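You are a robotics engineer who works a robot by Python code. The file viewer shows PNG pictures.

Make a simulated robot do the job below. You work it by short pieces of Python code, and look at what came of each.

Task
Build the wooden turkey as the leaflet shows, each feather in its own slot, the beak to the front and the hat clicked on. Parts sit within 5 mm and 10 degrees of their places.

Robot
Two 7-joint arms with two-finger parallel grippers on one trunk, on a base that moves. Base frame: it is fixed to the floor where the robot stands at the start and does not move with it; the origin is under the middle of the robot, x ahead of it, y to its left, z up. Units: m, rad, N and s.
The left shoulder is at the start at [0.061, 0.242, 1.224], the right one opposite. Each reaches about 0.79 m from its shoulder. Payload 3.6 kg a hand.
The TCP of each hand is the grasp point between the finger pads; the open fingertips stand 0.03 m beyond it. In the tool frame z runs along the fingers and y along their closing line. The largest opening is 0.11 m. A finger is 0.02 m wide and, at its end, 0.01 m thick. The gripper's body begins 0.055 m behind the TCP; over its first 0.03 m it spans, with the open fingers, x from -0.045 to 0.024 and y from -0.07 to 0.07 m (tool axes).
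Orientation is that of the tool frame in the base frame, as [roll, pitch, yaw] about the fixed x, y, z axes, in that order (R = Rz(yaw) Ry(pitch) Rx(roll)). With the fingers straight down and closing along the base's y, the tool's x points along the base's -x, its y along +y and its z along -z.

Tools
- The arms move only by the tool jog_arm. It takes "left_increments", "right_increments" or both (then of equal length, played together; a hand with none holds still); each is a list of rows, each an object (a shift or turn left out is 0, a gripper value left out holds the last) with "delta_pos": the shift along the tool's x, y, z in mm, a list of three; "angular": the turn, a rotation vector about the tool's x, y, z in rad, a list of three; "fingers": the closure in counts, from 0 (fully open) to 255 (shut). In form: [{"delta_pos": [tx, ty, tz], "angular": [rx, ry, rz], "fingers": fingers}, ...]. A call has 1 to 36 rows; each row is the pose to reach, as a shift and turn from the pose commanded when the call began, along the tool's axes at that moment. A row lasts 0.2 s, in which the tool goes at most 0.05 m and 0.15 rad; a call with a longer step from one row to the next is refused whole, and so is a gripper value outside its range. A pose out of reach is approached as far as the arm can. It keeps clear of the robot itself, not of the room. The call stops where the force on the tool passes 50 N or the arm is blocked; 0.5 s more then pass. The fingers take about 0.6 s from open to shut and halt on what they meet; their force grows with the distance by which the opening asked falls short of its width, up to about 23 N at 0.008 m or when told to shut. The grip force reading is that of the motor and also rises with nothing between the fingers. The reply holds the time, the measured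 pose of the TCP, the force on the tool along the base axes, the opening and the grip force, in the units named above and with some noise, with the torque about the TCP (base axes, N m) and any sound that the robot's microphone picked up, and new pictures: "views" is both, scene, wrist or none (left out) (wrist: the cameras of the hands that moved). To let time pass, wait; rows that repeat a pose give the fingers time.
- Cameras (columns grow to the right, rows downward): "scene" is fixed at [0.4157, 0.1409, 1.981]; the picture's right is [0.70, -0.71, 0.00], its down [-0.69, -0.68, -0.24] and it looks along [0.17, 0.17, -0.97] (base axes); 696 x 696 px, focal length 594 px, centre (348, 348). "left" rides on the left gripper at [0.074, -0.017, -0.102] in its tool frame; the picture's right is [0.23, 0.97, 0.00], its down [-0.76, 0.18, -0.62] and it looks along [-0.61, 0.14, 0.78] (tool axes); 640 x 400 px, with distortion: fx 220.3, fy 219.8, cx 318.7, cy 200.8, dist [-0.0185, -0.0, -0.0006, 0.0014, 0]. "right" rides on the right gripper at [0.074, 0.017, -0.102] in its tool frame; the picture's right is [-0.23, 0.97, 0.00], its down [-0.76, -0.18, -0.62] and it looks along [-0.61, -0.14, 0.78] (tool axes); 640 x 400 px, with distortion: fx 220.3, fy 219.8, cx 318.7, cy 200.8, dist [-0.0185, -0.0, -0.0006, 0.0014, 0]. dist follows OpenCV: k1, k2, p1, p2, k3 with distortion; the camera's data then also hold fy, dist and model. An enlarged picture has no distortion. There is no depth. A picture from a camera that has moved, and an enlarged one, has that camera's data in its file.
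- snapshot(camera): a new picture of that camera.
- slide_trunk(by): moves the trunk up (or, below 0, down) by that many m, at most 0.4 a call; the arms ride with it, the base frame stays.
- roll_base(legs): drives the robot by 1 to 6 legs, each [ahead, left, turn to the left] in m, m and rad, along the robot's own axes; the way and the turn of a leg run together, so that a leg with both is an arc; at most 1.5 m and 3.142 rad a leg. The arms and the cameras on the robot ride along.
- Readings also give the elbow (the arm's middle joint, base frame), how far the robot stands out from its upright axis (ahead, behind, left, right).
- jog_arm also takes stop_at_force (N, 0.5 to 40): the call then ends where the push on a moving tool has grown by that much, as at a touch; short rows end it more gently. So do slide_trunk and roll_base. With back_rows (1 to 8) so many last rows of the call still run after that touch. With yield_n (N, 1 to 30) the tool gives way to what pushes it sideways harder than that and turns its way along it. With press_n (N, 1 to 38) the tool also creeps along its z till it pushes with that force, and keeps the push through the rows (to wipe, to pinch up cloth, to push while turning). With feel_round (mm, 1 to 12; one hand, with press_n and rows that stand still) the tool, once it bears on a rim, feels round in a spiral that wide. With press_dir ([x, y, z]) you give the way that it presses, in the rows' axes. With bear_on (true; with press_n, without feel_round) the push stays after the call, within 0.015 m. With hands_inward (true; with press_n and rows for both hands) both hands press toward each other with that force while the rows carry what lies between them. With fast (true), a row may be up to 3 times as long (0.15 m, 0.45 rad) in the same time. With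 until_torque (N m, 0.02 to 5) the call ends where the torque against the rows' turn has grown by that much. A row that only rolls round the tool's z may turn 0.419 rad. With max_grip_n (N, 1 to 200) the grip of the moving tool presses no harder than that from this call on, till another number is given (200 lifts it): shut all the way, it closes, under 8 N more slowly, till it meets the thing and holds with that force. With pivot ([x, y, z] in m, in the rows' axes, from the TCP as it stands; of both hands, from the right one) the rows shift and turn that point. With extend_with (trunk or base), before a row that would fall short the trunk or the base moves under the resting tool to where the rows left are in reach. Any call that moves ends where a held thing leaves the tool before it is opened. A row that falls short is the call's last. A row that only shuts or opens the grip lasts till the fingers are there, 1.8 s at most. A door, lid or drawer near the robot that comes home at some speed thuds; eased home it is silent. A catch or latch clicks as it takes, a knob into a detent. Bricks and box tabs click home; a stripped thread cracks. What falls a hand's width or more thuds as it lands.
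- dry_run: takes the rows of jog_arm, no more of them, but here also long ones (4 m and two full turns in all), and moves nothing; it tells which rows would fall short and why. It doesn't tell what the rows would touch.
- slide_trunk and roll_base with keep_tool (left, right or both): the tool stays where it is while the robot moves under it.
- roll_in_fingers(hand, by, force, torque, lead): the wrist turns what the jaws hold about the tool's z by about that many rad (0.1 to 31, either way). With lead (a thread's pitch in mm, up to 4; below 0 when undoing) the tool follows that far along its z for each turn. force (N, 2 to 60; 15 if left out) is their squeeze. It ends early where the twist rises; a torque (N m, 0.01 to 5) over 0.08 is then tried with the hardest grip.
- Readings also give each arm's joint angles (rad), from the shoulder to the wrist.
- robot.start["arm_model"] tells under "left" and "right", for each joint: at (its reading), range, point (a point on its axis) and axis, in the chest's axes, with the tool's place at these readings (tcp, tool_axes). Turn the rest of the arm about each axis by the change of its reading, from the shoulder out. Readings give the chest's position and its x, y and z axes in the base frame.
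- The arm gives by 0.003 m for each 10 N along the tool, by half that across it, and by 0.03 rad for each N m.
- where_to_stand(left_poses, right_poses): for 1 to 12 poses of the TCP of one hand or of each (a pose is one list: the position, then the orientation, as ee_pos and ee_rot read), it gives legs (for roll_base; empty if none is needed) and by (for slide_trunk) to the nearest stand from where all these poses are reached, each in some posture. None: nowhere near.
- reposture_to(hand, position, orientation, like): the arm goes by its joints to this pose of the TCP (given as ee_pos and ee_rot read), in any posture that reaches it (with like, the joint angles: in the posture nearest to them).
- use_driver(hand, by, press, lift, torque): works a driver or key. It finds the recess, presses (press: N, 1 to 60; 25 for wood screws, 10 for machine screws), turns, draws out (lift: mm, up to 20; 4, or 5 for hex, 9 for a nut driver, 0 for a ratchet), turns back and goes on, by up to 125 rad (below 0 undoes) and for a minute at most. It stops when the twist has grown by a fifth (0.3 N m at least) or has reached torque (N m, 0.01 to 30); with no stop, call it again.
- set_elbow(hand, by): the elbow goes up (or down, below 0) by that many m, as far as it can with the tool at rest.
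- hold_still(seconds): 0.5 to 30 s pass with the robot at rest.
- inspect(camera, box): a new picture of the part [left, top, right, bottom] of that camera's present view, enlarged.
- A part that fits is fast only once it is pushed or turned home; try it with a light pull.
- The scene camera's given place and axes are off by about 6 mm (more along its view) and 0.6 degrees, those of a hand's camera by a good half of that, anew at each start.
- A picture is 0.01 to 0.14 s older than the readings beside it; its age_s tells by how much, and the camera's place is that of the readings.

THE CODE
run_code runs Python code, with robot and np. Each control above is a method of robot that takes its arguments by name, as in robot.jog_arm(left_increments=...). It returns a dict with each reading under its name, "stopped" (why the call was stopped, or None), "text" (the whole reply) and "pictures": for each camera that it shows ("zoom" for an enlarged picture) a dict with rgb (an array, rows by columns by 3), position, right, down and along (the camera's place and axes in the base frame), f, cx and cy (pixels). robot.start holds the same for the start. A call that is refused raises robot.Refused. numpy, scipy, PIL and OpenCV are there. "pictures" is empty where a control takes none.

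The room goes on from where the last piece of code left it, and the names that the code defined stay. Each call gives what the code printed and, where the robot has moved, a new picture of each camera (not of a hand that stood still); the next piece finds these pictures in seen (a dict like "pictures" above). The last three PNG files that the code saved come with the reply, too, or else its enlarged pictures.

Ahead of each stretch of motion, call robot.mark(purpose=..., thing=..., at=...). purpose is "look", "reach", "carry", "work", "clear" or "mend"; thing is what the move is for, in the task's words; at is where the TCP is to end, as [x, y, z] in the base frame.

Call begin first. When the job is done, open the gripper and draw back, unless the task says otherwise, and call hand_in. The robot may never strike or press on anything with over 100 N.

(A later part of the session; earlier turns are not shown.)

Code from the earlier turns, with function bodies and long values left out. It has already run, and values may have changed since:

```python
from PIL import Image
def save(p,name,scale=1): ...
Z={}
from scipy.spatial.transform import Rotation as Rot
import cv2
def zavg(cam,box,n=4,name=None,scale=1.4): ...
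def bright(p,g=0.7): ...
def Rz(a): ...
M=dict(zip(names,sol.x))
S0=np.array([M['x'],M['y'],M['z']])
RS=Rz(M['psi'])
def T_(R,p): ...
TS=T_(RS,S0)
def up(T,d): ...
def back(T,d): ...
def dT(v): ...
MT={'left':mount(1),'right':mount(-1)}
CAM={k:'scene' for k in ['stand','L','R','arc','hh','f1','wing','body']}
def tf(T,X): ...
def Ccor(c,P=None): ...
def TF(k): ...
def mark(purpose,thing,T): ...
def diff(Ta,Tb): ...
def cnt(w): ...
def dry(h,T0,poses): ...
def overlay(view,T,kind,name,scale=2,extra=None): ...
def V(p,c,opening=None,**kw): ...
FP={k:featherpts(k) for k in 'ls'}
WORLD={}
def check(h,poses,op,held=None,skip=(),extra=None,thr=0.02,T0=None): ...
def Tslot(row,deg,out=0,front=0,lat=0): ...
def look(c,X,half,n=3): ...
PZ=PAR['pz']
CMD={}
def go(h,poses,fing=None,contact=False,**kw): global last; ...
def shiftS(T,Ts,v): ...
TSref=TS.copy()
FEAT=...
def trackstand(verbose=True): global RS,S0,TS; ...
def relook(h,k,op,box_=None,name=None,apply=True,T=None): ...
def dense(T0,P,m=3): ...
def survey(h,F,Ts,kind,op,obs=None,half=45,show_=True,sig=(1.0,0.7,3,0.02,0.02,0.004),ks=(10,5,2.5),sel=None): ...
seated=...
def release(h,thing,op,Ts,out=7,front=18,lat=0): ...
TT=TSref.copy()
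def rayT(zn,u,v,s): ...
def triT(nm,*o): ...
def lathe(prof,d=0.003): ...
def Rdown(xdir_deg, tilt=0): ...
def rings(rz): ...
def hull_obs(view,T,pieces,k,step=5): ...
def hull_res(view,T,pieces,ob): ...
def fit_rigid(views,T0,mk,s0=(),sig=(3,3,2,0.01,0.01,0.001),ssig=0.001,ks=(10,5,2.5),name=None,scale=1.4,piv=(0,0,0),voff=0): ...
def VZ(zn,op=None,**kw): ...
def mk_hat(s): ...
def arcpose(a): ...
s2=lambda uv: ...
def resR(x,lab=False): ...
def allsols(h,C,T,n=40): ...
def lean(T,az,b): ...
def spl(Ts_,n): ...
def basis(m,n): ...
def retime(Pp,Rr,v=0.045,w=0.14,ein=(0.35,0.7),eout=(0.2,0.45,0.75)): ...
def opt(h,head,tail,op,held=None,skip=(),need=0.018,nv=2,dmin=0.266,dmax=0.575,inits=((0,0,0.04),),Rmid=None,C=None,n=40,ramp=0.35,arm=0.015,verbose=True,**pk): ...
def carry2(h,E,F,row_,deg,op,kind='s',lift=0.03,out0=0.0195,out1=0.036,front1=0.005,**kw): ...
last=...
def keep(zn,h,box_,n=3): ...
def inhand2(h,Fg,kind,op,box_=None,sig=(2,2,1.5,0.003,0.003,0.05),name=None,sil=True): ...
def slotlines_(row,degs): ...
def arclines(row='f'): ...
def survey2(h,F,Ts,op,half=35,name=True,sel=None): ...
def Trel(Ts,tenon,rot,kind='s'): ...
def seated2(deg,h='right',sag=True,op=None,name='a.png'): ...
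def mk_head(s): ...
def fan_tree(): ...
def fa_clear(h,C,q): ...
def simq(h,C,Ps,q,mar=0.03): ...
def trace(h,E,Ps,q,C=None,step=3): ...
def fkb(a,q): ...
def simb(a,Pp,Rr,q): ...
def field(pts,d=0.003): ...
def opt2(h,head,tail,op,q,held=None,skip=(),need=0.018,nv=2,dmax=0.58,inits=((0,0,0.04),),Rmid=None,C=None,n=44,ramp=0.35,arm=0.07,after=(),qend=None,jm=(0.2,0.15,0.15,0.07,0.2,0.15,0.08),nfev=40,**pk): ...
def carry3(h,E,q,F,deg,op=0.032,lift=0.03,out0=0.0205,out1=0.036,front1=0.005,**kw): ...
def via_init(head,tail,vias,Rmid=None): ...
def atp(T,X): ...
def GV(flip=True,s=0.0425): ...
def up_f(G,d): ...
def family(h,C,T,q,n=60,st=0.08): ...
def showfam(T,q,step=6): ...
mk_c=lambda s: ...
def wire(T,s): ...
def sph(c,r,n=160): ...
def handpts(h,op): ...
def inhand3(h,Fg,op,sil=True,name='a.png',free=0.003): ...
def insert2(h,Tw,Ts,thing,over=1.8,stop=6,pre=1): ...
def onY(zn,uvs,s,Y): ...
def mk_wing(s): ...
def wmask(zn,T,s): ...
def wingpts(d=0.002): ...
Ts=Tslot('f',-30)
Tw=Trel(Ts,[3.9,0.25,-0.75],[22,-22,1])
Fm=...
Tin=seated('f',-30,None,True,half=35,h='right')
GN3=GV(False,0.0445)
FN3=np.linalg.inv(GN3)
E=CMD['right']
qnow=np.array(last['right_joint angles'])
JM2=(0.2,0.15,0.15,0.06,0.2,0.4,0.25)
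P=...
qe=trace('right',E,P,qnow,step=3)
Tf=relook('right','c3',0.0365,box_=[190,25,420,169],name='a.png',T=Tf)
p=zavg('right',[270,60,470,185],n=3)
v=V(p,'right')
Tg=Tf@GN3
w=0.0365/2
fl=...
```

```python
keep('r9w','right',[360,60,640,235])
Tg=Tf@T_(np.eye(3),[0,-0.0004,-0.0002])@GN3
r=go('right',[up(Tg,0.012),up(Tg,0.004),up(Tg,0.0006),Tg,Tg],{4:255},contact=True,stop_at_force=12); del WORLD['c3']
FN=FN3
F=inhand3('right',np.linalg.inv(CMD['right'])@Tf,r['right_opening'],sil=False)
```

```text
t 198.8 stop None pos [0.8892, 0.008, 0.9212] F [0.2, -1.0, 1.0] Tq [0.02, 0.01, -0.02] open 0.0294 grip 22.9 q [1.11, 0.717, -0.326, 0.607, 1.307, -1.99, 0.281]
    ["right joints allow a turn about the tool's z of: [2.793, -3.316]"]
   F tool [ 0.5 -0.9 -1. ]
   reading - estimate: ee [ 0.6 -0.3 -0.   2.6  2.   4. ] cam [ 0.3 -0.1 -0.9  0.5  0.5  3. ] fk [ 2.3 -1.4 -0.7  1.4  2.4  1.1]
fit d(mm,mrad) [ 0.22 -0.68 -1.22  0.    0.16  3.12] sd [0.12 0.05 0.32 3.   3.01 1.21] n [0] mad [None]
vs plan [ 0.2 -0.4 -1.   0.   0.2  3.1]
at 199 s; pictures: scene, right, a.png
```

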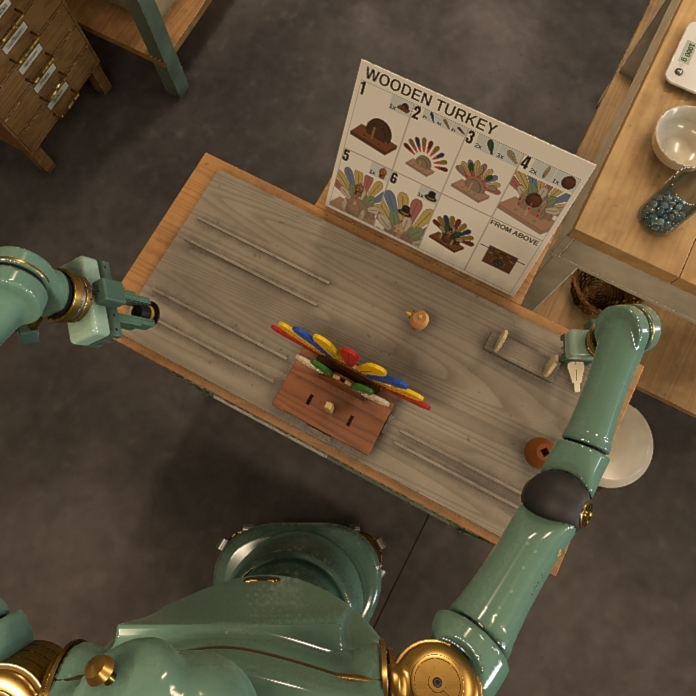

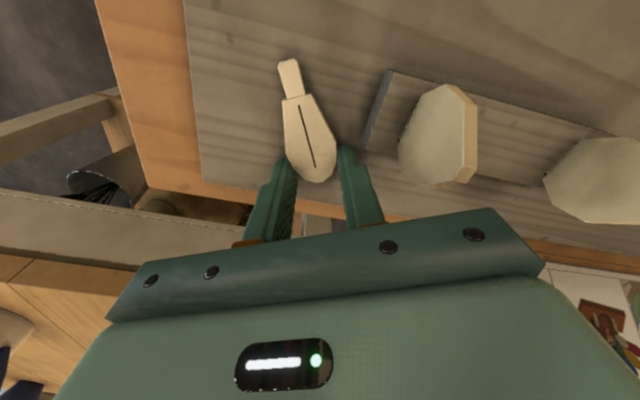

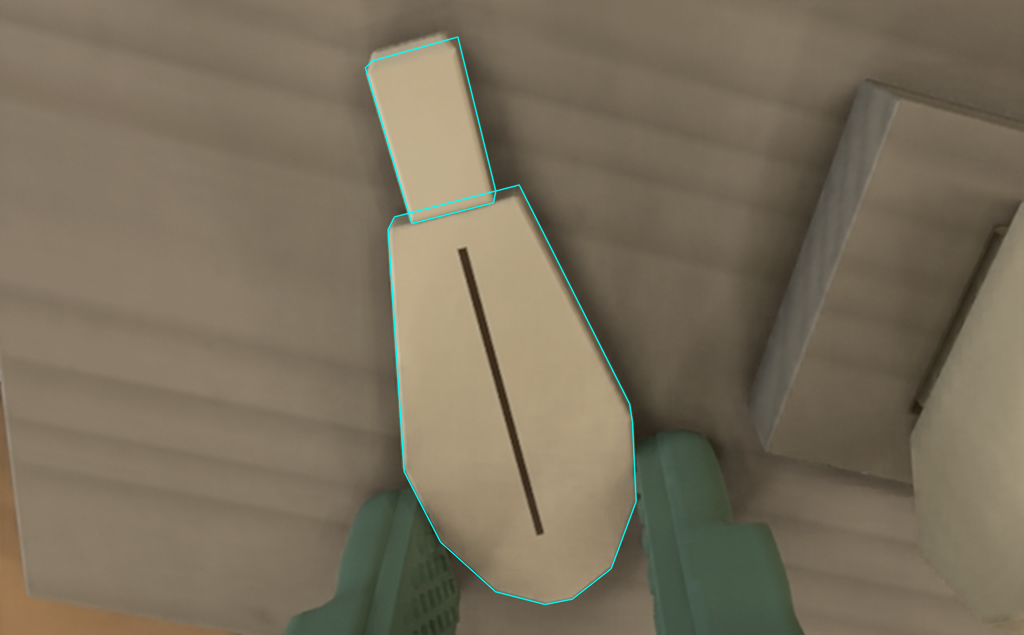

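```python
trackstand(); E=CMD['right']; qnow=np.array(last['right_joint angles']); Fi=np.linalg.inv(F); Ts=Tslot('f',0)
Q=carry3('right',E,qnow,F,0,op=0.030,lift=0.05,nv=2,n=44,inits=[((0,0.03,0.1),(0,0.03,0.14))],out0=0.0205,out1=0.045,front1=0.010,jm=(0.2,0.15,0.15,0.06,0.2,0.45,0.25),need=0.02,dmax=0.59)
Q=[shiftS(T,Ts,[0,0,1.3*(i/(len(Q)-1))**2]) for i,T in enumerate(Q)]
trace('right',E,Q,qnow,step=3); check('right',dense(E,Q,2),0.030,held=tf(F,FP['s']),thr=0.016)
tl2=[Tslot('f',0,-0.002)@Fi,Tslot('f',0,0.007,0.018)@Fi]
ok=all([dry('right',E,[T_(np.eye(3),RS[:,0]*dx*np.sin(np.pi*i/(len(Q)-1))**0.5)@T for i,T in enumerate(Q)]+tl2) for dx in (0,-0.008)])
```

```text
stand moved (mm,mm,mrad) [0.79 0.93 2.05] n 7 mad 0.31
opt 35.7 rows 18.3 L 0.693 turn 1.75 wrist 0.257..0.591 short 0.0010 arm 0.061 margins [1.77 0.67 1.31 0.06 1.48 0.44 0.82] qend [ 0.62  0.27 -1.25  2.03 -0.17 -2.41  2.16]
rows 19 err 0.0000 margin [1.8  0.68 1.34 0.06 1.49 0.45 0.88] arm axis to fan 0.163 max step 0.29
   [ 0.273 -0.362  0.025] [ 1.12  0.72 -0.32  0.65  1.33 -2.04  0.32] elbow [-0.02 -0.37  0.21] fan 0.254
   [ 0.298 -0.302  0.105] [ 1.03  0.75 -0.28  1.1   1.31 -2.03  0.57] elbow [-0.03 -0.38  0.2 ] fan 0.250
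   [ 0.247 -0.212  0.168] [ 0.83  0.76 -0.25  1.72  1.21 -1.97  0.93] elbow [-0.05 -0.4   0.16] fan 0.218
   [ 0.156 -0.136  0.22 ] [ 0.76  0.68 -0.3   2.18  1.08 -2.11  1.28] elbow [-0.06 -0.38  0.13] fan 0.195
   [ 0.057 -0.06   0.257] [ 0.78  0.43 -0.57  2.44  0.76 -2.36  1.56] elbow [-0.07 -0.3   0.1 ] fan 0.165
   [-0.009 -0.006  0.19 ] [ 0.71  0.3  -1.13  2.25  0.03 -2.42  1.93] elbow [-0.11 -0.27  0.07] fan 0.176
   [-0.007  0.     0.13 ] [ 0.65  0.28 -1.22  2.04 -0.14 -2.38  2.12] elbow [-0.13 -0.27  0.06] fan 0.165
clear(38 rows) 0:fing-holder 6,fing-table 8,held-holder 15,held-table 7 | 1:fing-holder 6,fing-table 15,held-holder 14,held-table 14 | 2:fing-wr 14 | 3:fing-wr 14 | 35:held-arcf 13 | 36:held-arcf 9 | 37:held-arcf 4
dry 21 every row is in reach
dry 21 every row is in reach
at 199 s; pictures: scene, 1132_zoom.png, 1133_zoom.png
```

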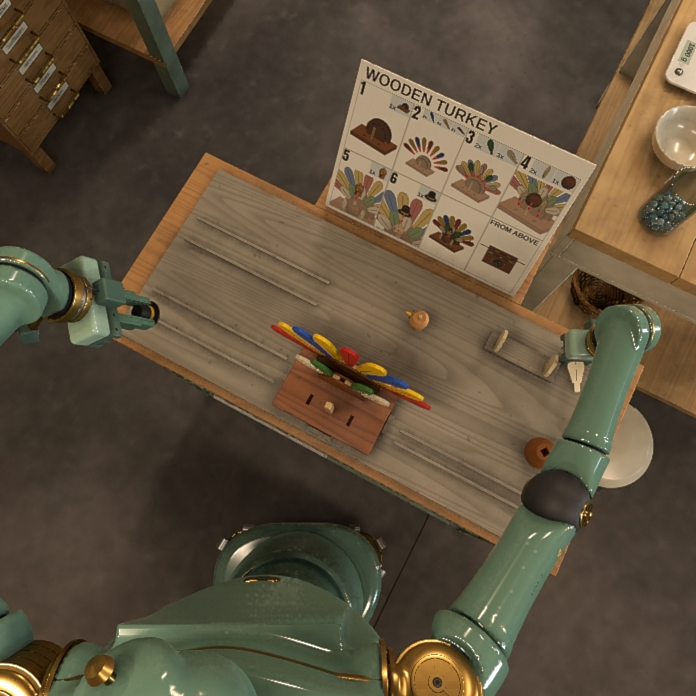

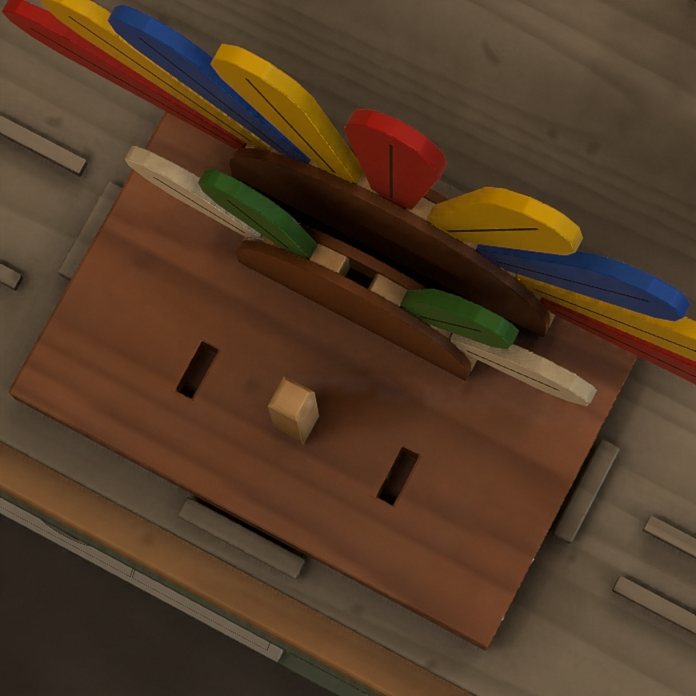

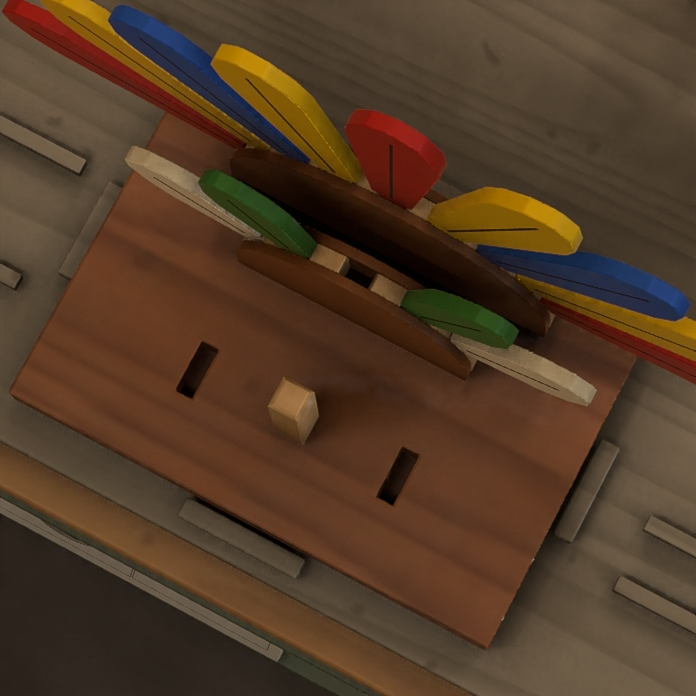

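```python
if ok:
    mark('carry','cream feather',Q[-1]); r=go('right',Q)
    Tw,_=survey('right',F,Ts,'s',0.030,None,half=26,sig=(1.0,0.7,2,0.08,0.04,0.005))
    p=zavg('right',[200,30,440,180],n=3); v=V(p,'right',0.03); v['Tc']=CMD['right']@MT['right']@Ccor('right'); overlay(v,CMD['right']@F,'s','b.png',1.8,slotlines_('f',[0])+arclines())
```

```text
t 203.0 stop None pos [0.5139, 0.2711, 1.0398] F [0.5, 1.3, 0.0] Tq [-0.04, 0.01, 0.0] open 0.0294 grip 23.1 q [0.642, 0.288, -1.218, 2.051, -0.145, -2.374, 2.112]
    ["right joints allow a turn about the tool's z of: [1.571, -5.585]"]
   F tool [0.  1.1 0.9]
   reading - estimate: ee [ 1.6 -1.6 -0.3 -6.8  4.4 -0.9] cam [ 0.1  0.3  0.1 -6.   2.1 -1.4] fk [-0.8 -1.7 -1.5 -5.   5.6  0.5]
chain tenon(out,lat,front) [ 4.41 -0.05  1.42] rot [0.6 0.1 0.2]
fit d(mm,mrad) [-0.38 -0.26 -0.34 -3.63 -0.27 -5.89] sd [1.18 0.15 0.2  2.39 0.62 2.15] n [106] mad [0.25]
scene tenon(out,lat,front) [ 4.03 -0.04  1.07] rot [-3.  -0.2 -5.7]
at 203 s; pictures: scene, right, ovs.png, b.png
```

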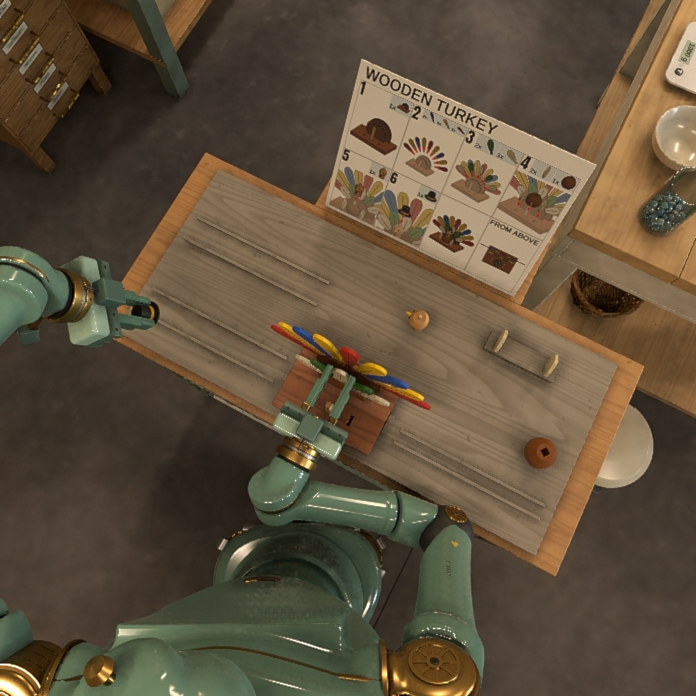

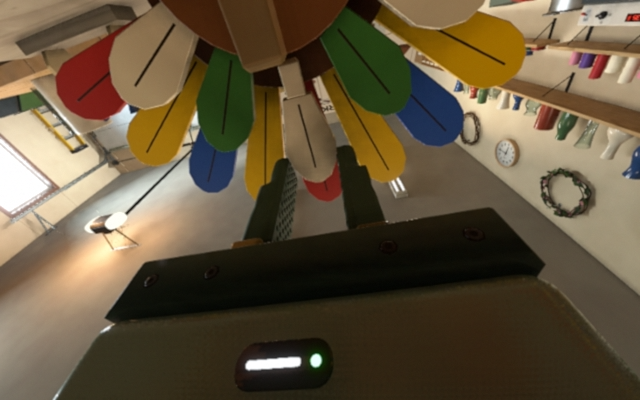

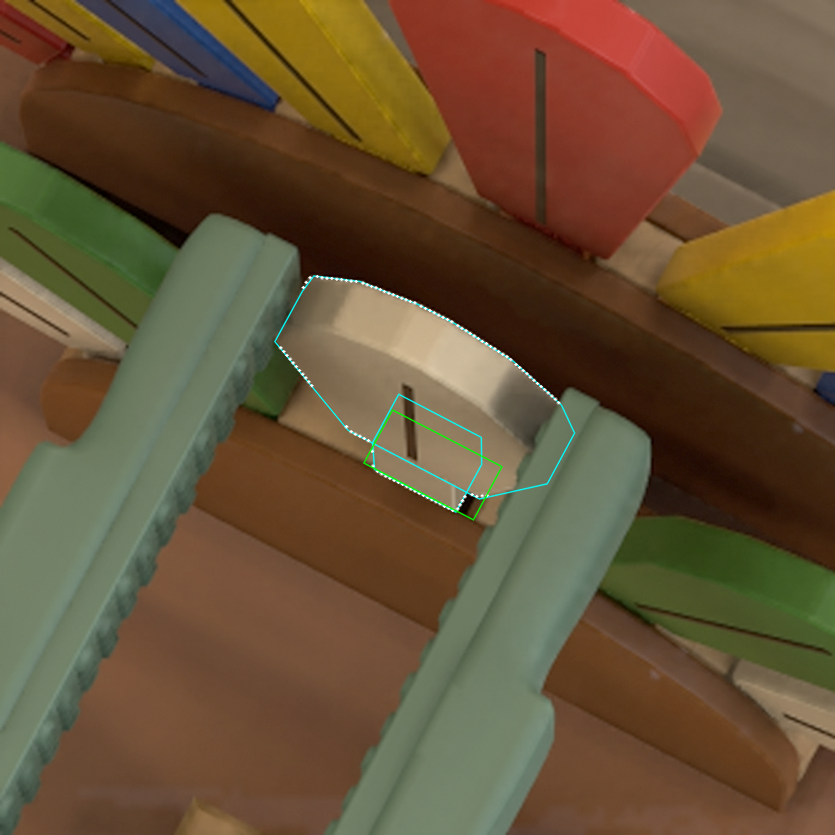

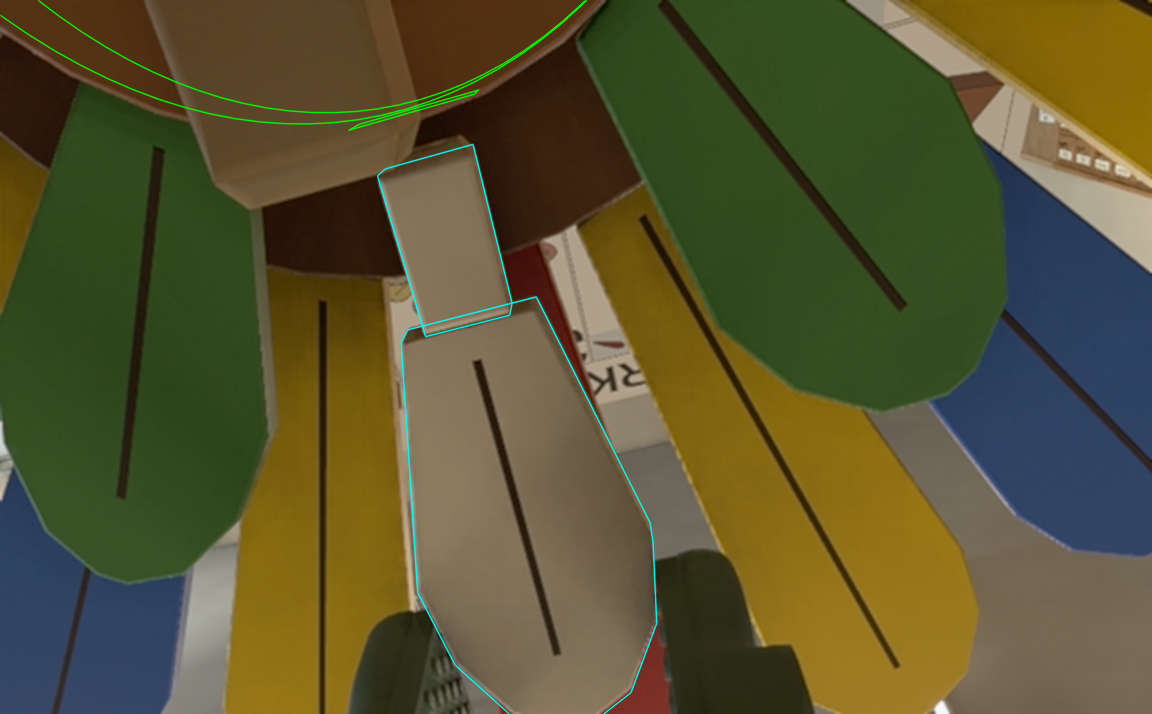

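```python
Tw=Trel(Ts,[3.9,0.0,1.03],[-3,0,-4]); Fm=np.linalg.inv(CMD['right'])@Tw
check('right',[Tslot('f',0,o)@np.linalg.inv(Fm) for o in(0.008,0,-0.0023)],0.0294,thr=0.02)
r,Fm,d=insert2('right',Tw,Ts,'cream feather')
save(bright(zavg('right',[190,52,440,208],n=2)),'a.png',1.8)
```

```text
clear(3 rows) 0:fing-inf30 11 | 1:fing-inf30 6 | 2:fing-inf30 5
t 204.7 stop None pos [0.5158, 0.2721, 1.0198] F [0.0, -0.6, 3.3] Tq [0.02, -0.06, 0.01] open 0.0294 grip 23.3 q [0.621, 0.295, -1.234, 1.998, -0.18, -2.337, 2.149]
    ["right joints allow a turn about the tool's z of: [1.396, -5.76]"]
   F tool [-3.3 -0.6 -0.2]
   reading - estimate: ee [-0.7 -1.3  0.7  0.2  3.4  2.9] cam [-2.2 -0.  -0.5  1.3  2.3  2.9] fk [-2.4 -1.5 -0.9  1.2  3.2  2.1]
   shoulder from rim (reading) [-0.9 -0.6  0. ] force in slot axes [ 3.3 -0.6  0.2]
at 205 s; pictures: scene, right, a.png
```

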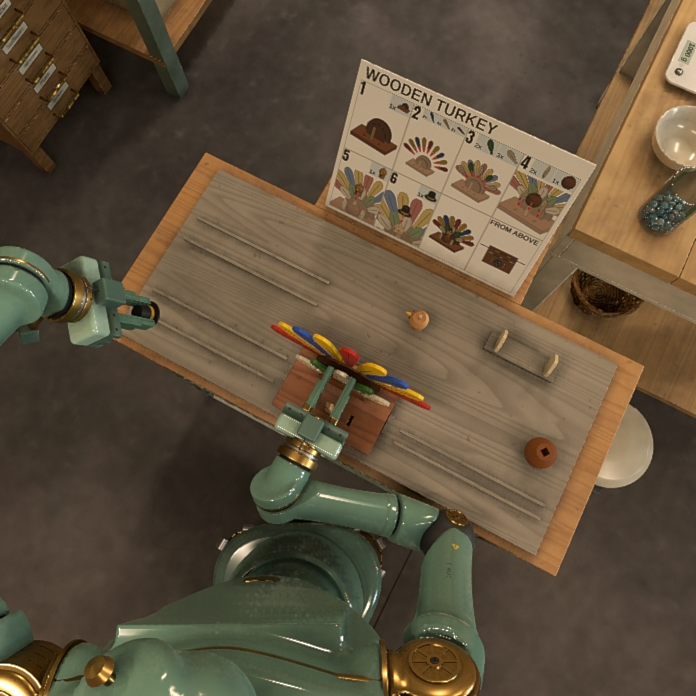

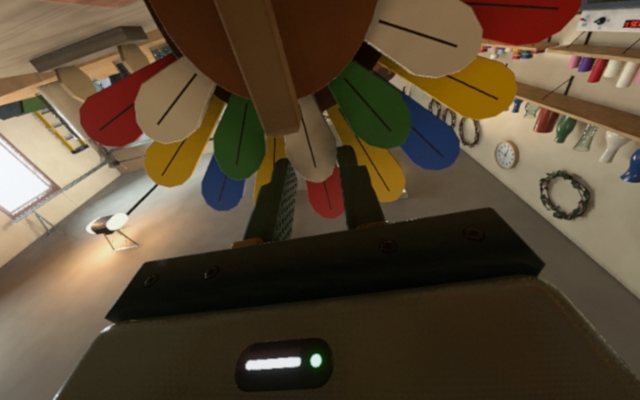

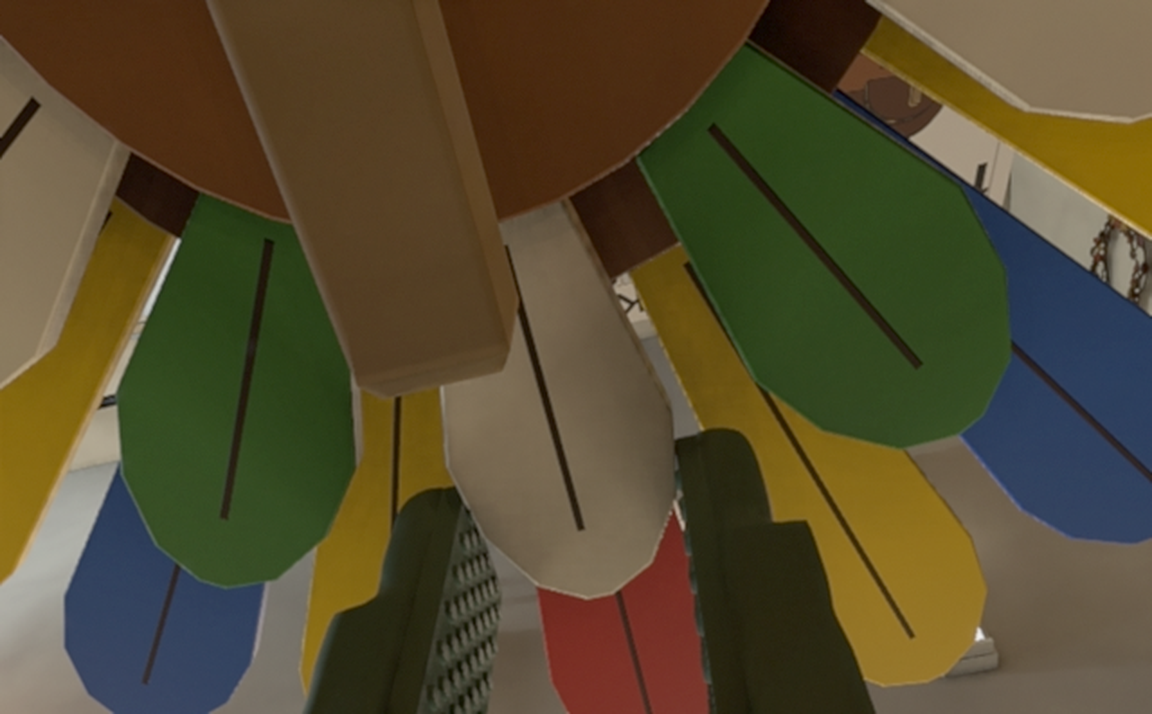

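```python
r=release('right','cream feather',0.0365,Ts,out=7,front=18); trackstand()
Tin=seated('f',0,None,False,half=35,h='right',sag=False); WORLD['inf0']=tf(Tin,FP['s'])
save(bright(zavg('right',[60,0,560,312],n=2)),'a.png',1.8)
Z['bs']=look('scene',tf(TT,[[0.078,-0.37,0.01]]),24,n=4); CAM['bs']='scene'
save(bright(Z['bs']),'b.png',1.3)
ims=[bright(Z[k])['rgb'] for k in ['l9b','l10b','r7b','r8b']]
Image.fromarray(np.concatenate([np.concatenate([cv2.resize(a,(640,400)) for a in ims[i:i+2]],1) for i in(0,2)],0)).save('c.png')
```

```text
t 206.1 stop None pos [0.497, 0.2664, 1.0271] F [0.3, -1.1, 0.5] Tq [-0.01, -0.03, -0.03] open 0.0363 grip 0.0 q [0.606, 0.272, -1.253, 2.037, -0.18, -2.398, 2.149]
    ["right joints allow a turn about the tool's z of: [1.396, -5.585]"]
   F tool [-0.5 -1.1 -0. ]
   reading - estimate: ee [-0.9 -1.  -0.9 -0.6  2.7  3.4] cam [-0.5 -0.4  0.5 -1.5  0.7  2.3] fk [-0.2  0.  -0.2 -2.3  1.4  4.3]
stand moved (mm,mm,mrad) [0.38 0.4  3.95] n 3 mad 0.05
fit d(mm,mrad) [  1.14   0.48  -1.05  -5.08 -10.2   -0.37] sd [ 1.93  0.52  0.32  4.11  2.63 12.02] n [73] mad [0.3]
f 0 tenon(out,lat,front) [-14.96   0.48  -1.13] rot [ -5.1 -10.2  -0.4]
at 206 s; pictures: scene, right, a.png, b.png, c.png
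```

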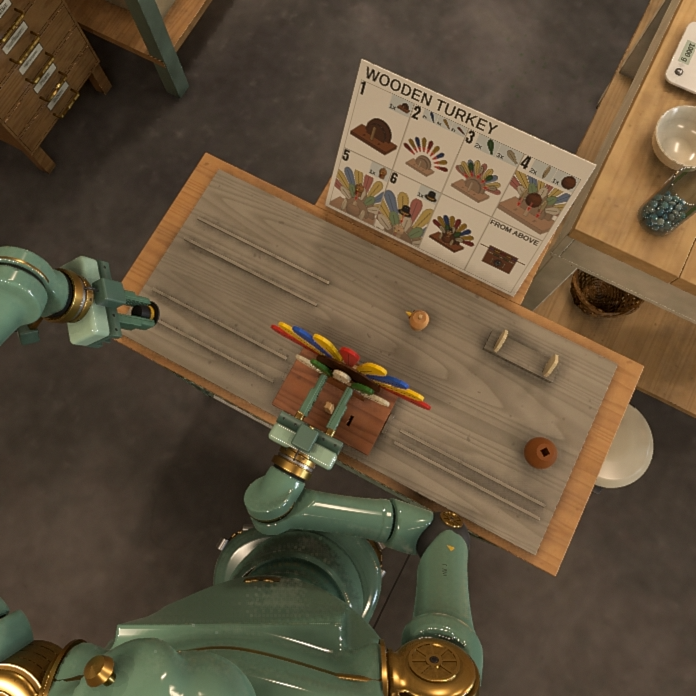

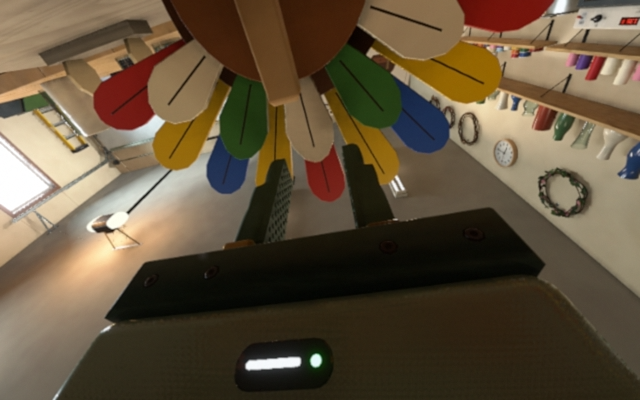

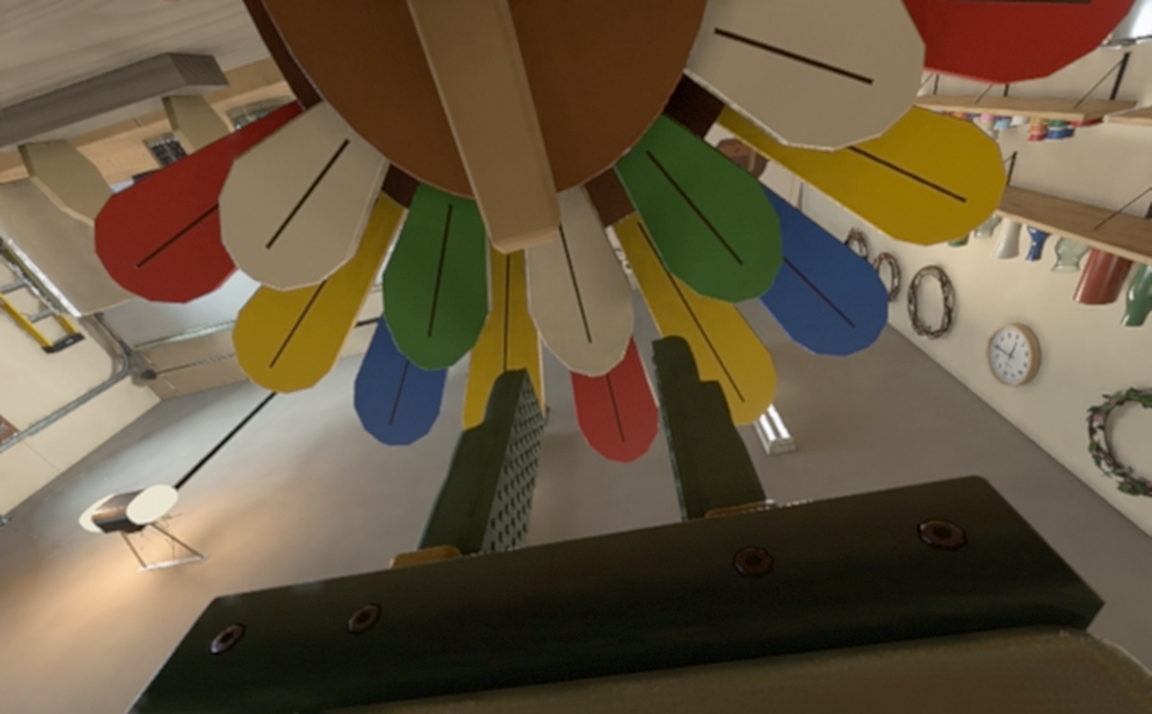

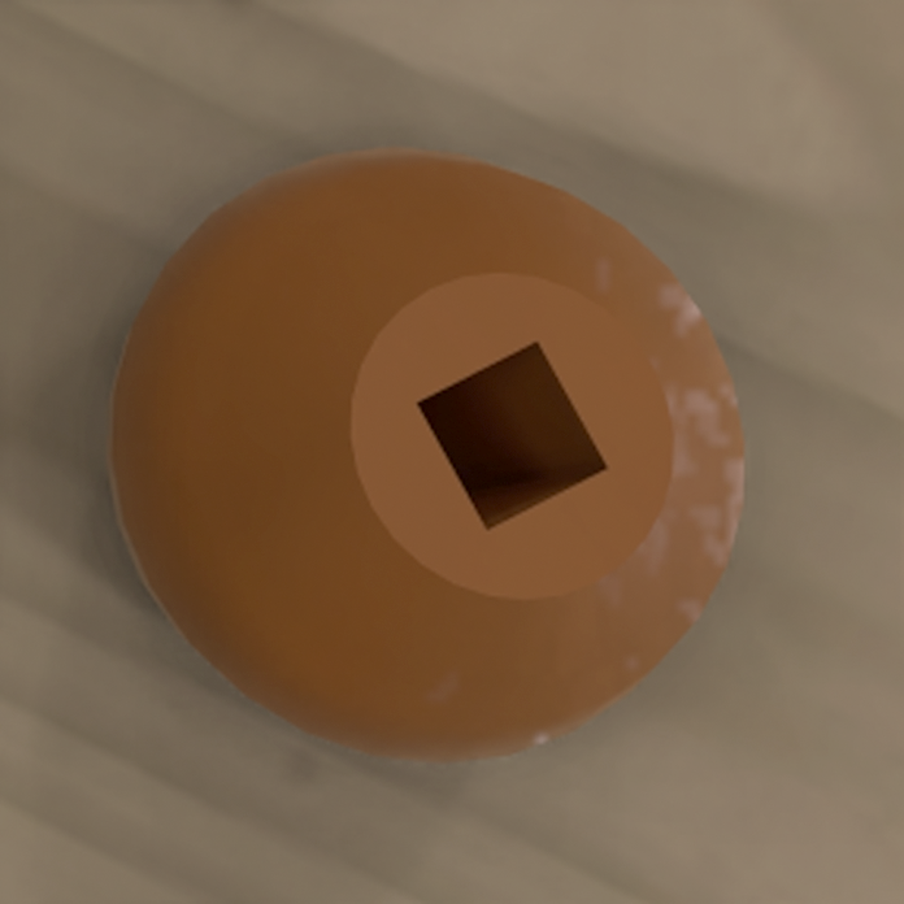

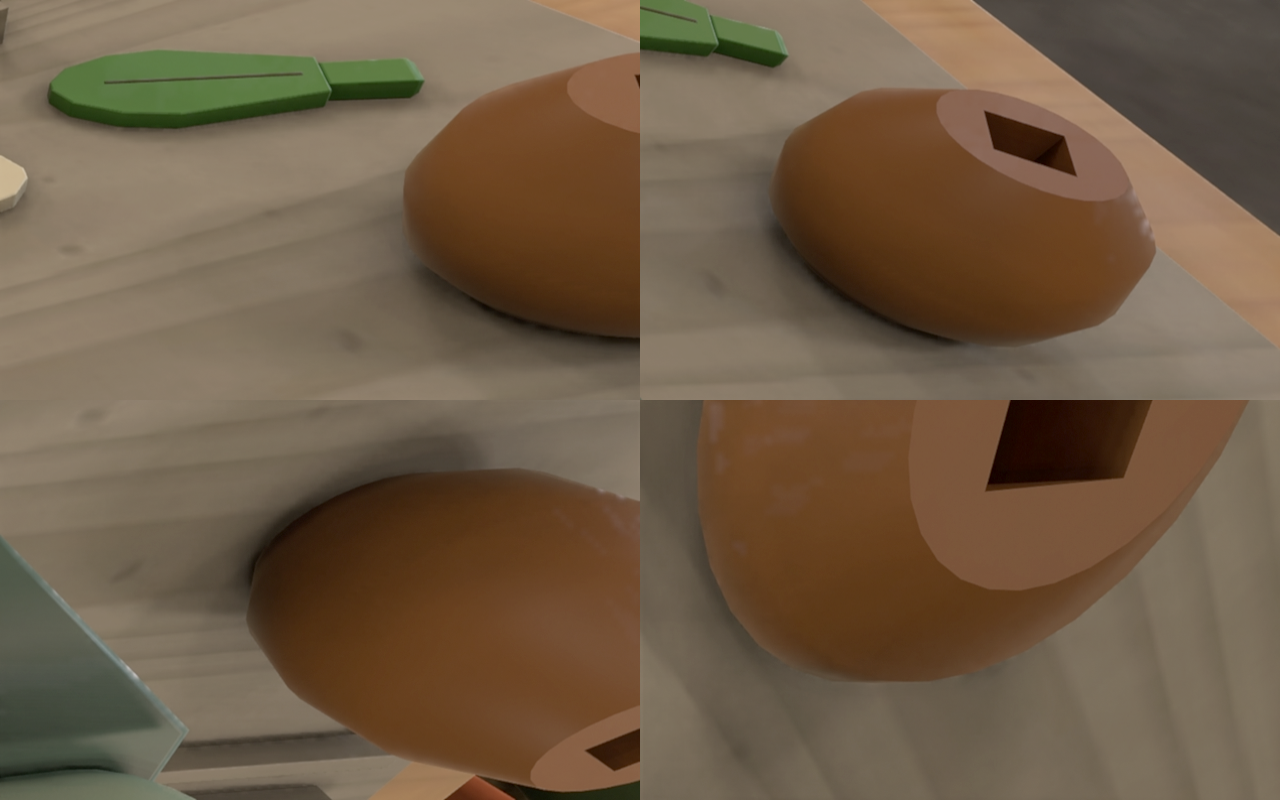

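```python
def mk_body(s): return [(rings([(s[0],0),(s[1],s[2]),(s[3],s[4]),(s[5],s[6]),(s[7],s[8]),(s[9],s[10])]),[])]
hc=[triT('h%d'%i,('bs',*a,1.3),('l10b',*b,1)) for i,(a,b) in enumerate([((417,403),(344,111)),((538,342),(424,137)),((607,468),(436,176)),((487,530),(354,149))])]
hc=np.array(hc); print(hc.mean(0)*1000)
T0=TT@T_(np.eye(3),[0.0785,-0.3698,-0.0183]); s0=[0.015,0.025,0.009,0.029,0.02,0.029,0.03,0.025,0.041,0.015,0.05]
vs=[VZ('bs'),VZ('l9b'),VZ('l10b'),VZ('r7b'),VZ('r8b')]
Tb0,SBODY=fit_rigid(vs,T0,mk_body,s0,sig=(2,2,0.5,0.002,0.002,0.001),ssig=0.003,ks=(20,10,5,3),name='w',voff=0.0008,scale=1.0)
print(diff(TT,Tb0))
ims=[cv2.resize(np.array(Image.open('w%d.png'%i).convert('RGB')),(640,400)) for i in range(1,5)]
Image.fromarray(np.concatenate([np.concatenate(ims[i:i+2],1) for i in(0,2)],0)).save('a.png'); Image.open('w0.png').save('b.png')
zt=(np.linalg.inv(TT)@Tb0)[2,3]+SBODY[10]; X_=[]
for u,v in[(417,403),(538,342),(607,468),(487,530)]:
    o,d=rayT('bs',u,v,1.3); X_.append(o+d*(zt-o[2])/d[2])
X_=np.array(X_); e=np.roll(X_,-1,0)-X_; print(X_.mean(0)*1000,np.linalg.norm(e,axis=1)*1000,np.degrees(np.arctan2(e[:,1],e[:,0]))%90-90)
print(FEAT)
```

```text
h0 [  77.9 -357.4   39.5] [2.7, 2.7]
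h1 [  80.7 -368.8   36.8] [5.8, 5.8]
h2 [  78.1 -382.    22.3] [3.7, 3.7]
h3 [  75.5 -370.5   24.8] [5.2, 5.2]
[  78.0762 -369.6642   30.8213]
fit d [ 0.2   0.34 -0.02 -3.64 -3.6   0.03] sd [0.64 0.5  0.44 3.73 3.21 1.  ] shape [17.66 25.41  8.49 28.83 21.46 27.22 29.77 25.79 36.85 14.92 49.86] voff [-0.  -0.2 -0.3 -1.2  0.1 -1.6 -0.7 -0.2 -0.1  0.8  0.5  0.6  1.7 -0.1  0.6] n [301, 119, 202, 185, 175] mad [0.4, 0.36, 0.29, 0.34, 0.34]
[  78.7 -369.5  -18.3   -3.6   -3.6    0. ]
[  78.347  -369.3929   31.5491] [12.9042 12.7616 12.8335 12.8649] [-36.5331 -36.7448 -36.0715 -36.4265]
{'sl': (-0.03, 0.042, 0), 'sr': (-0.03, -0.042, 0), 'post': (-0.03, 0, 0.0655), 'A': (0.069, 0.099, 0), 'D': (-0.069, 0.099, 0), 'B': (0.069, -0.099, 0), 'C': (-0.069, -0.099, 0), 'bR': (0.041, -0.0653, 0.005), 'fR': (0.013, -0.0474, 0.005), 'fL': (0.013, 0.0474, 0.005), 'bL': (0.041, 0.0653, 0.005), 'b-3.5': (0.047751262712441706, np.float64(-0.05767662994078326), np.float64(0.04776792418804361)), 'b-2.5': (0.047751262712441706, np.float64(-0.04577596758905321), np.float64(0.06415891840808001)), 'b-1.5': (0.047751262712441706, np.float64(-0.02939138620480596), np.float64(0.07606840827096373)), 'b-0.5': (0.047751262712441706, np.float64(-0.0101278138797466), np.float64(0.08232981683520538)), 'b0.5': (0.047751262712441706, np.float64(0.0101278138797466), np.float64(0.08232981683520538)), 'b1.5': (0.047751262712441706, np.float64(0.02939138620480596), np.float64(0.07606840827096373)), 'b2.5': (0.047751262712441706, np.float64(0.04577596758905321), np.float64(0.06415891840808001)), 'b3.5': (0.047751262712441706, np.float64(0.05767662994078326), np.float64(0.04776792418804361)), 'f-1.5': (0.01981025857121361, np.float64(-0.03300389789707285), np.float64(0.05146833528948371)), 'f-0.5': (0.01981025857121361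, np.float64(-0.012073960490174606), np.float64(0.06351241299666044)), 'f0.5': (0.01981025857121361, np.float64(0.012073960490174606), np.float64(0.06351241299666044)), 'f1.5': (0.01981025857121361, np.float64(0.03300389789707285), np.float64(0.05146833528948371))}
at 206 s; pictures: w4.png, a.png, b.png
```

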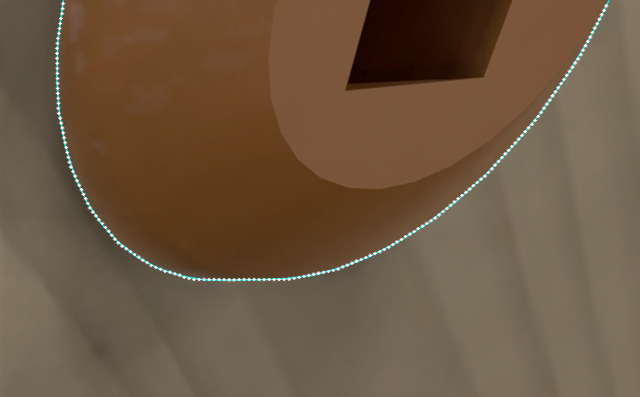

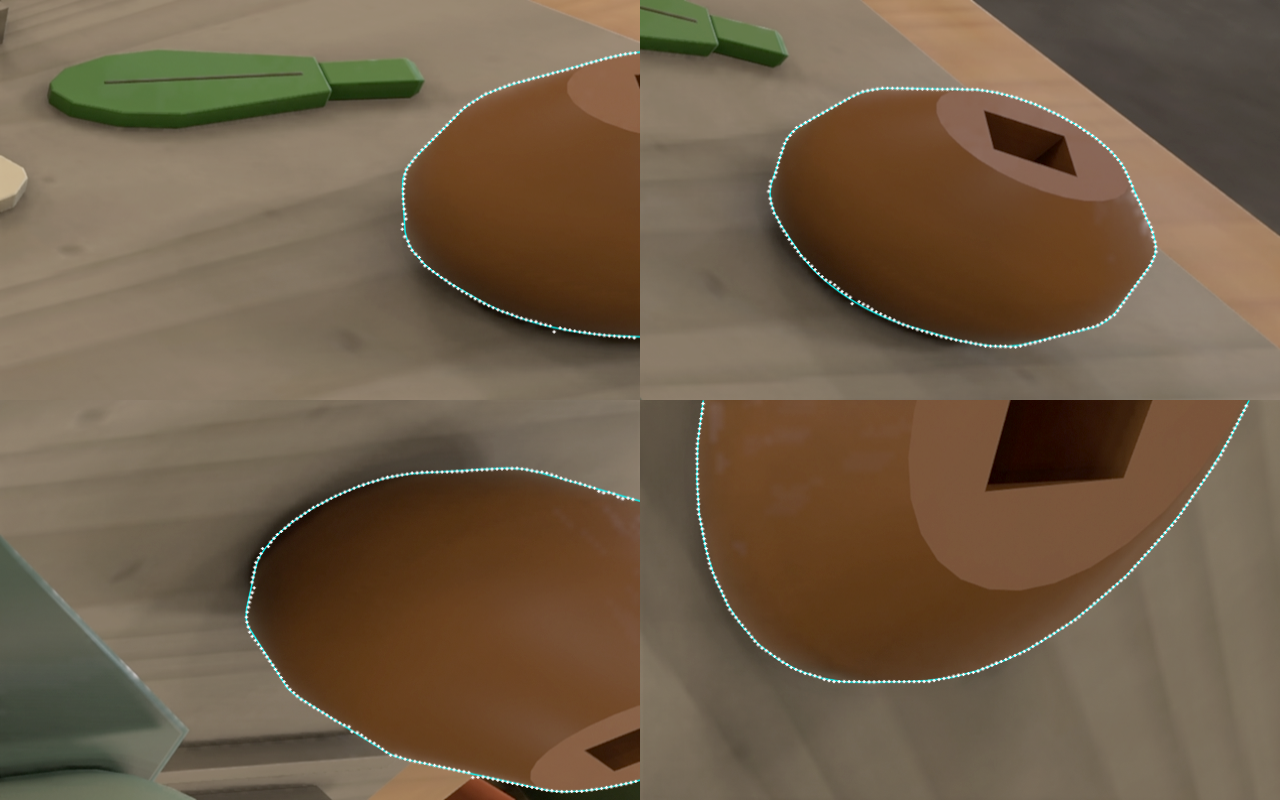

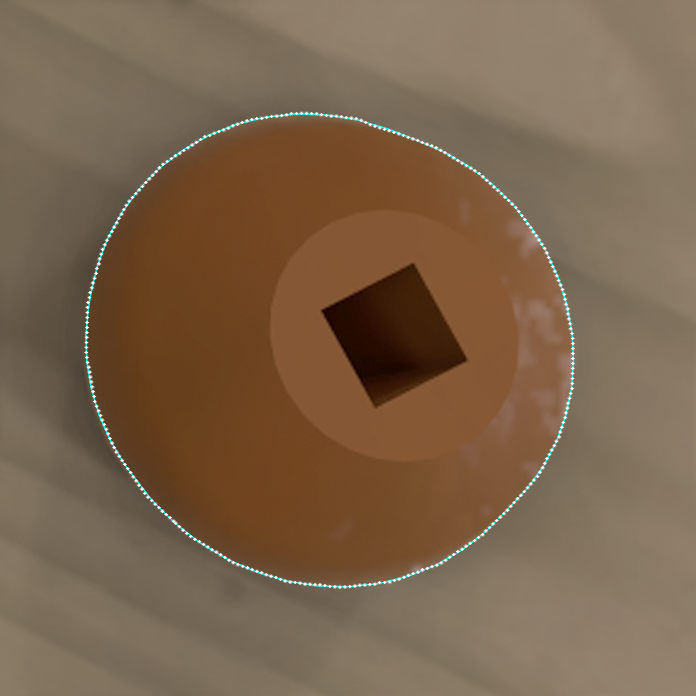

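```python
def setstand(x):
    global TS,S0,RS
    old=TS.copy(); TS=TSref@dT(np.r_[x[0],x[1],0,0,0,x[2]]/1000); S0=TS[:3,3].copy(); RS=TS[:3,:3].copy(); D=TS@np.linalg.inv(old)
    for k in WORLD:
        if k in('plate','arcb','arcf','post') or k.startswith('in'): WORLD[k]=tf(D,WORLD[k])
setstand([0.85,0.6,0.5]); WORLD['inf0']=tf(Tslot('f',0),FP['s'])
SBODY=np.array([0.0177,0.0254,0.0085,0.0289,0.0215,0.0272,0.0298,0.0258,0.0369,0.0149,0.0499])
BODYP=lathe([(0.007,0),(.0177,0),(.0254,.0085),(.029,.0215),(.0258,.037),(.015,.05),(0.007,.05)],0.003)
Tb0=TT@T_(Rz(np.radians(-36.45)),[0.0784,-0.3695,-0.0183]); WORLD['body']=tf(Tb0,BODYP)
def Gtop(z,tilt,reach=0.012,yaw=180):
    """tool pose in a thing's frame: pads at height z, camera toward yaw, hand leaning that way"""
    R=Rz(np.radians(yaw))@np.diag([1.,-1,-1])@Rot.from_euler('y',-np.radians(tilt)).as_matrix(); return T_(R,np.array([0,0,z])-R[:,2]*(PZ-reach))
GB=Gtop(0.0215,15); print(GB.round(3)); FB=np.linalg.inv(GB)
Tpost=lambda z:TS@T_(np.eye(3),[M['xp'],0,z])
Tg=Tb0@GB; check('right',[Tg],0.076,skip=['body'],thr=0.03)
check('right',[Tpost(z)@GB for z in(0.07,0.04,0.02,0)],0.072,held=tf(FB,BODYP),skip=['body','post'],thr=0.025)
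E=CMD['right']; qnow=np.array(last['right_joint angles'])
P=opt2('right',[E,shiftS(E,Tslot('f',0),[12,0,16])],[back(Tg,0.075),Tg],0.076,qnow,inits=[((-0.06,-0.02,0.02),(0.0,0.0,0.03)),((0,0.06,0.12),(0.02,0.05,0.1))],jm=JM2,need=0.02)
qe=trace('right',E,P,qnow,step=2); check('right',dense(E,P,2),0.076,thr=0.015); dry('right',E,P)
```

```text
[[-0.966  0.     0.259 -0.004]
 [ 0.     1.    -0.     0.   ]
 [-0.259  0.    -0.966  0.035]
 [ 0.     0.     0.     1.   ]]
clear(1 rows) 0:fing-table 6
clear(4 rows) 0:held-inf0 18 | 1:held-arcf 14 | 2:body-inf0 21,held-arcf 14 | 3:fing-plate 6,fing-table 24,body-inf30 21,held-plate 0,held-table 18
opt 287.4 rows 26.9 L 0.549 turn 3.50 wrist 0.256..0.368 short 0.0081 arm 0.058 margins [ 1.26  0.26  1.31  0.05  1.92 -0.09  0.21] qend [ 0.44  0.02  0.71  2.06  0.94 -2.84  1.49]
opt 105.4 rows 48.4 L 1.491 turn 6.06 wrist 0.256..0.578 short 0.0069 arm 0.058 margins [1.04 0.1  0.88 0.05 1.86 0.34 0.24] qend [ 0.68 -0.2   0.96  2.06  0.27 -2.41  0.8 ]
rows 47 err 0.0000 margin [1.04 0.1  0.88 0.05 1.86 0.29 0.23] arm axis to fan 0.125 max step 0.27
   [-0.036  0.001  0.124] [ 0.6   0.26 -1.26  2.07 -0.2  -2.41  2.16] elbow [-0.14 -0.27  0.05] fan 0.186
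   [-0.074  0.005  0.157] [ 0.59  0.23 -1.34  2.18 -0.31 -2.41  2.25] elbow [-0.15 -0.26  0.04] fan 0.215
   [-0.114  0.009  0.191] [ 0.62  0.19 -1.44  2.26 -0.44 -2.4   2.37] elbow [-0.15 -0.25  0.04] fan 0.221
   [-0.153  0.013  0.224] [ 0.66  0.13 -1.54  2.29 -0.59 -2.38  2.49] elbow [-0.15 -0.23  0.05] fan 0.213
   [-0.191  0.017  0.257] [ 0.72  0.05 -1.64  2.28 -0.73 -2.36  2.61] elbow [-0.15 -0.2   0.06] fan 0.205
   [-0.224  0.015  0.294] [ 0.78 -0.05 -1.69  2.26 -0.86 -2.35  2.71] elbow [-0.15 -0.17  0.07] fan 0.191
   [-0.238 -0.009  0.345] [ 0.85 -0.17 -1.64  2.28 -0.97 -2.38  2.76] elbow [-0.16 -0.13  0.09] fan 0.176
   [-0.213 -0.062  0.398] [ 0.95 -0.26 -1.44  2.38 -1.   -2.45  2.66] elbow [-0.16 -0.09  0.12] fan 0.162
   [-0.168 -0.119  0.436] [ 1.07 -0.3  -1.13  2.46 -0.96 -2.48  2.48] elbow [-0.14 -0.07  0.16] fan 0.159
   [-0.117 -0.174  0.465] [ 1.21 -0.28 -0.75  2.44 -0.89 -2.48  2.34] elbow [-0.11 -0.07  0.2 ] fan 0.164
   [-0.063 -0.227  0.489] [ 1.34 -0.21 -0.4   2.31 -0.82 -2.45  2.27] elbow [-0.08 -0.09  0.24] fan 0.148
   [-0.009 -0.279  0.51 ] [ 1.46 -0.11 -0.13  2.09 -0.8  -2.43  2.29] elbow [-0.05 -0.12  0.27] fan 0.153
   [ 0.047 -0.333  0.525] [ 1.58 -0.    0.08  1.76 -0.83 -2.41  2.39] elbow [-0.02 -0.15  0.31] fan 0.184
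   [ 0.105 -0.389  0.531] [ 1.75  0.1   0.28  1.32 -0.88 -2.43  2.57] elbow [-0.01 -0.19  0.36] fan 0.239
   [ 0.159 -0.441  0.508] [ 1.92  0.24  0.48  0.82 -0.91 -2.49  2.77] elbow [-0.01 -0.24  0.41] fan 0.304
   [ 0.175 -0.459  0.453] [ 1.78  0.28  0.5   0.91 -0.83 -2.45  2.5 ] elbow [ 0.   -0.25  0.37] fan 0.270
   [ 0.167 -0.453  0.398] [ 1.54  0.24  0.48  1.26 -0.69 -2.42  2.12] elbow [ 0.01 -0.23  0.3 ] fan 0.206
   [ 0.151 -0.438  0.346] [ 1.35  0.18  0.5   1.57 -0.53 -2.44  1.82] elbow [-0.01 -0.22  0.24] fan 0.158
   [ 0.133 -0.422  0.293] [ 1.19  0.1   0.55  1.81 -0.38 -2.47  1.58] elbow [-0.03 -0.2   0.19] fan 0.132
   [ 0.115 -0.406  0.239] [ 1.07  0.01  0.63  1.99 -0.22 -2.51  1.36] elbow [-0.05 -0.19  0.16] fan 0.125
   [ 0.098 -0.39   0.181] [ 0.96 -0.08  0.73  2.11 -0.05 -2.55  1.17] elbow [-0.08 -0.17  0.13] fan 0.134
   [ 0.082 -0.376  0.117] [ 0.86 -0.16  0.84  2.16  0.12 -2.57  1.  ] elbow [-0.12 -0.16  0.1 ] fan 0.134
   [ 0.072 -0.367  0.046] [ 0.72 -0.2   0.93  2.12  0.28 -2.52  0.87] elbow [-0.15 -0.17  0.07] fan 0.148
   [ 0.074 -0.368  0.017] [ 0.65 -0.18  0.93  2.06  0.32 -2.45  0.85] elbow [-0.16 -0.18  0.06] fan 0.155
clear(94 rows) 89:fing-body 12 | 90:fing-body 10 | 91:fing-body 9,fing-table 14 | 92:fing-body 9,fing-table 10 | 93:fing-body 9,fing-table 6
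Traceback (most recent call last):
  File "code168", line 19, in <module>
    qe=trace('right',E,P,qnow,step=2); check('right',dense(E,P,2),0.076,thr=0.015); dry('right',E,P)
                                                                                    ~~~^^^^^^^^^^^^^
  File "code32", line 39, in dry
    r=robot.dry_run(**{h+'_increments':rows_of(T0,poses)}); print('dry',len(poses),r['text']); return 'every row is in reach' in r['text']
Refused: the rows must be a list of 1 to 36 entries
at 206 s; pictures: none, as the robot has not moved
```

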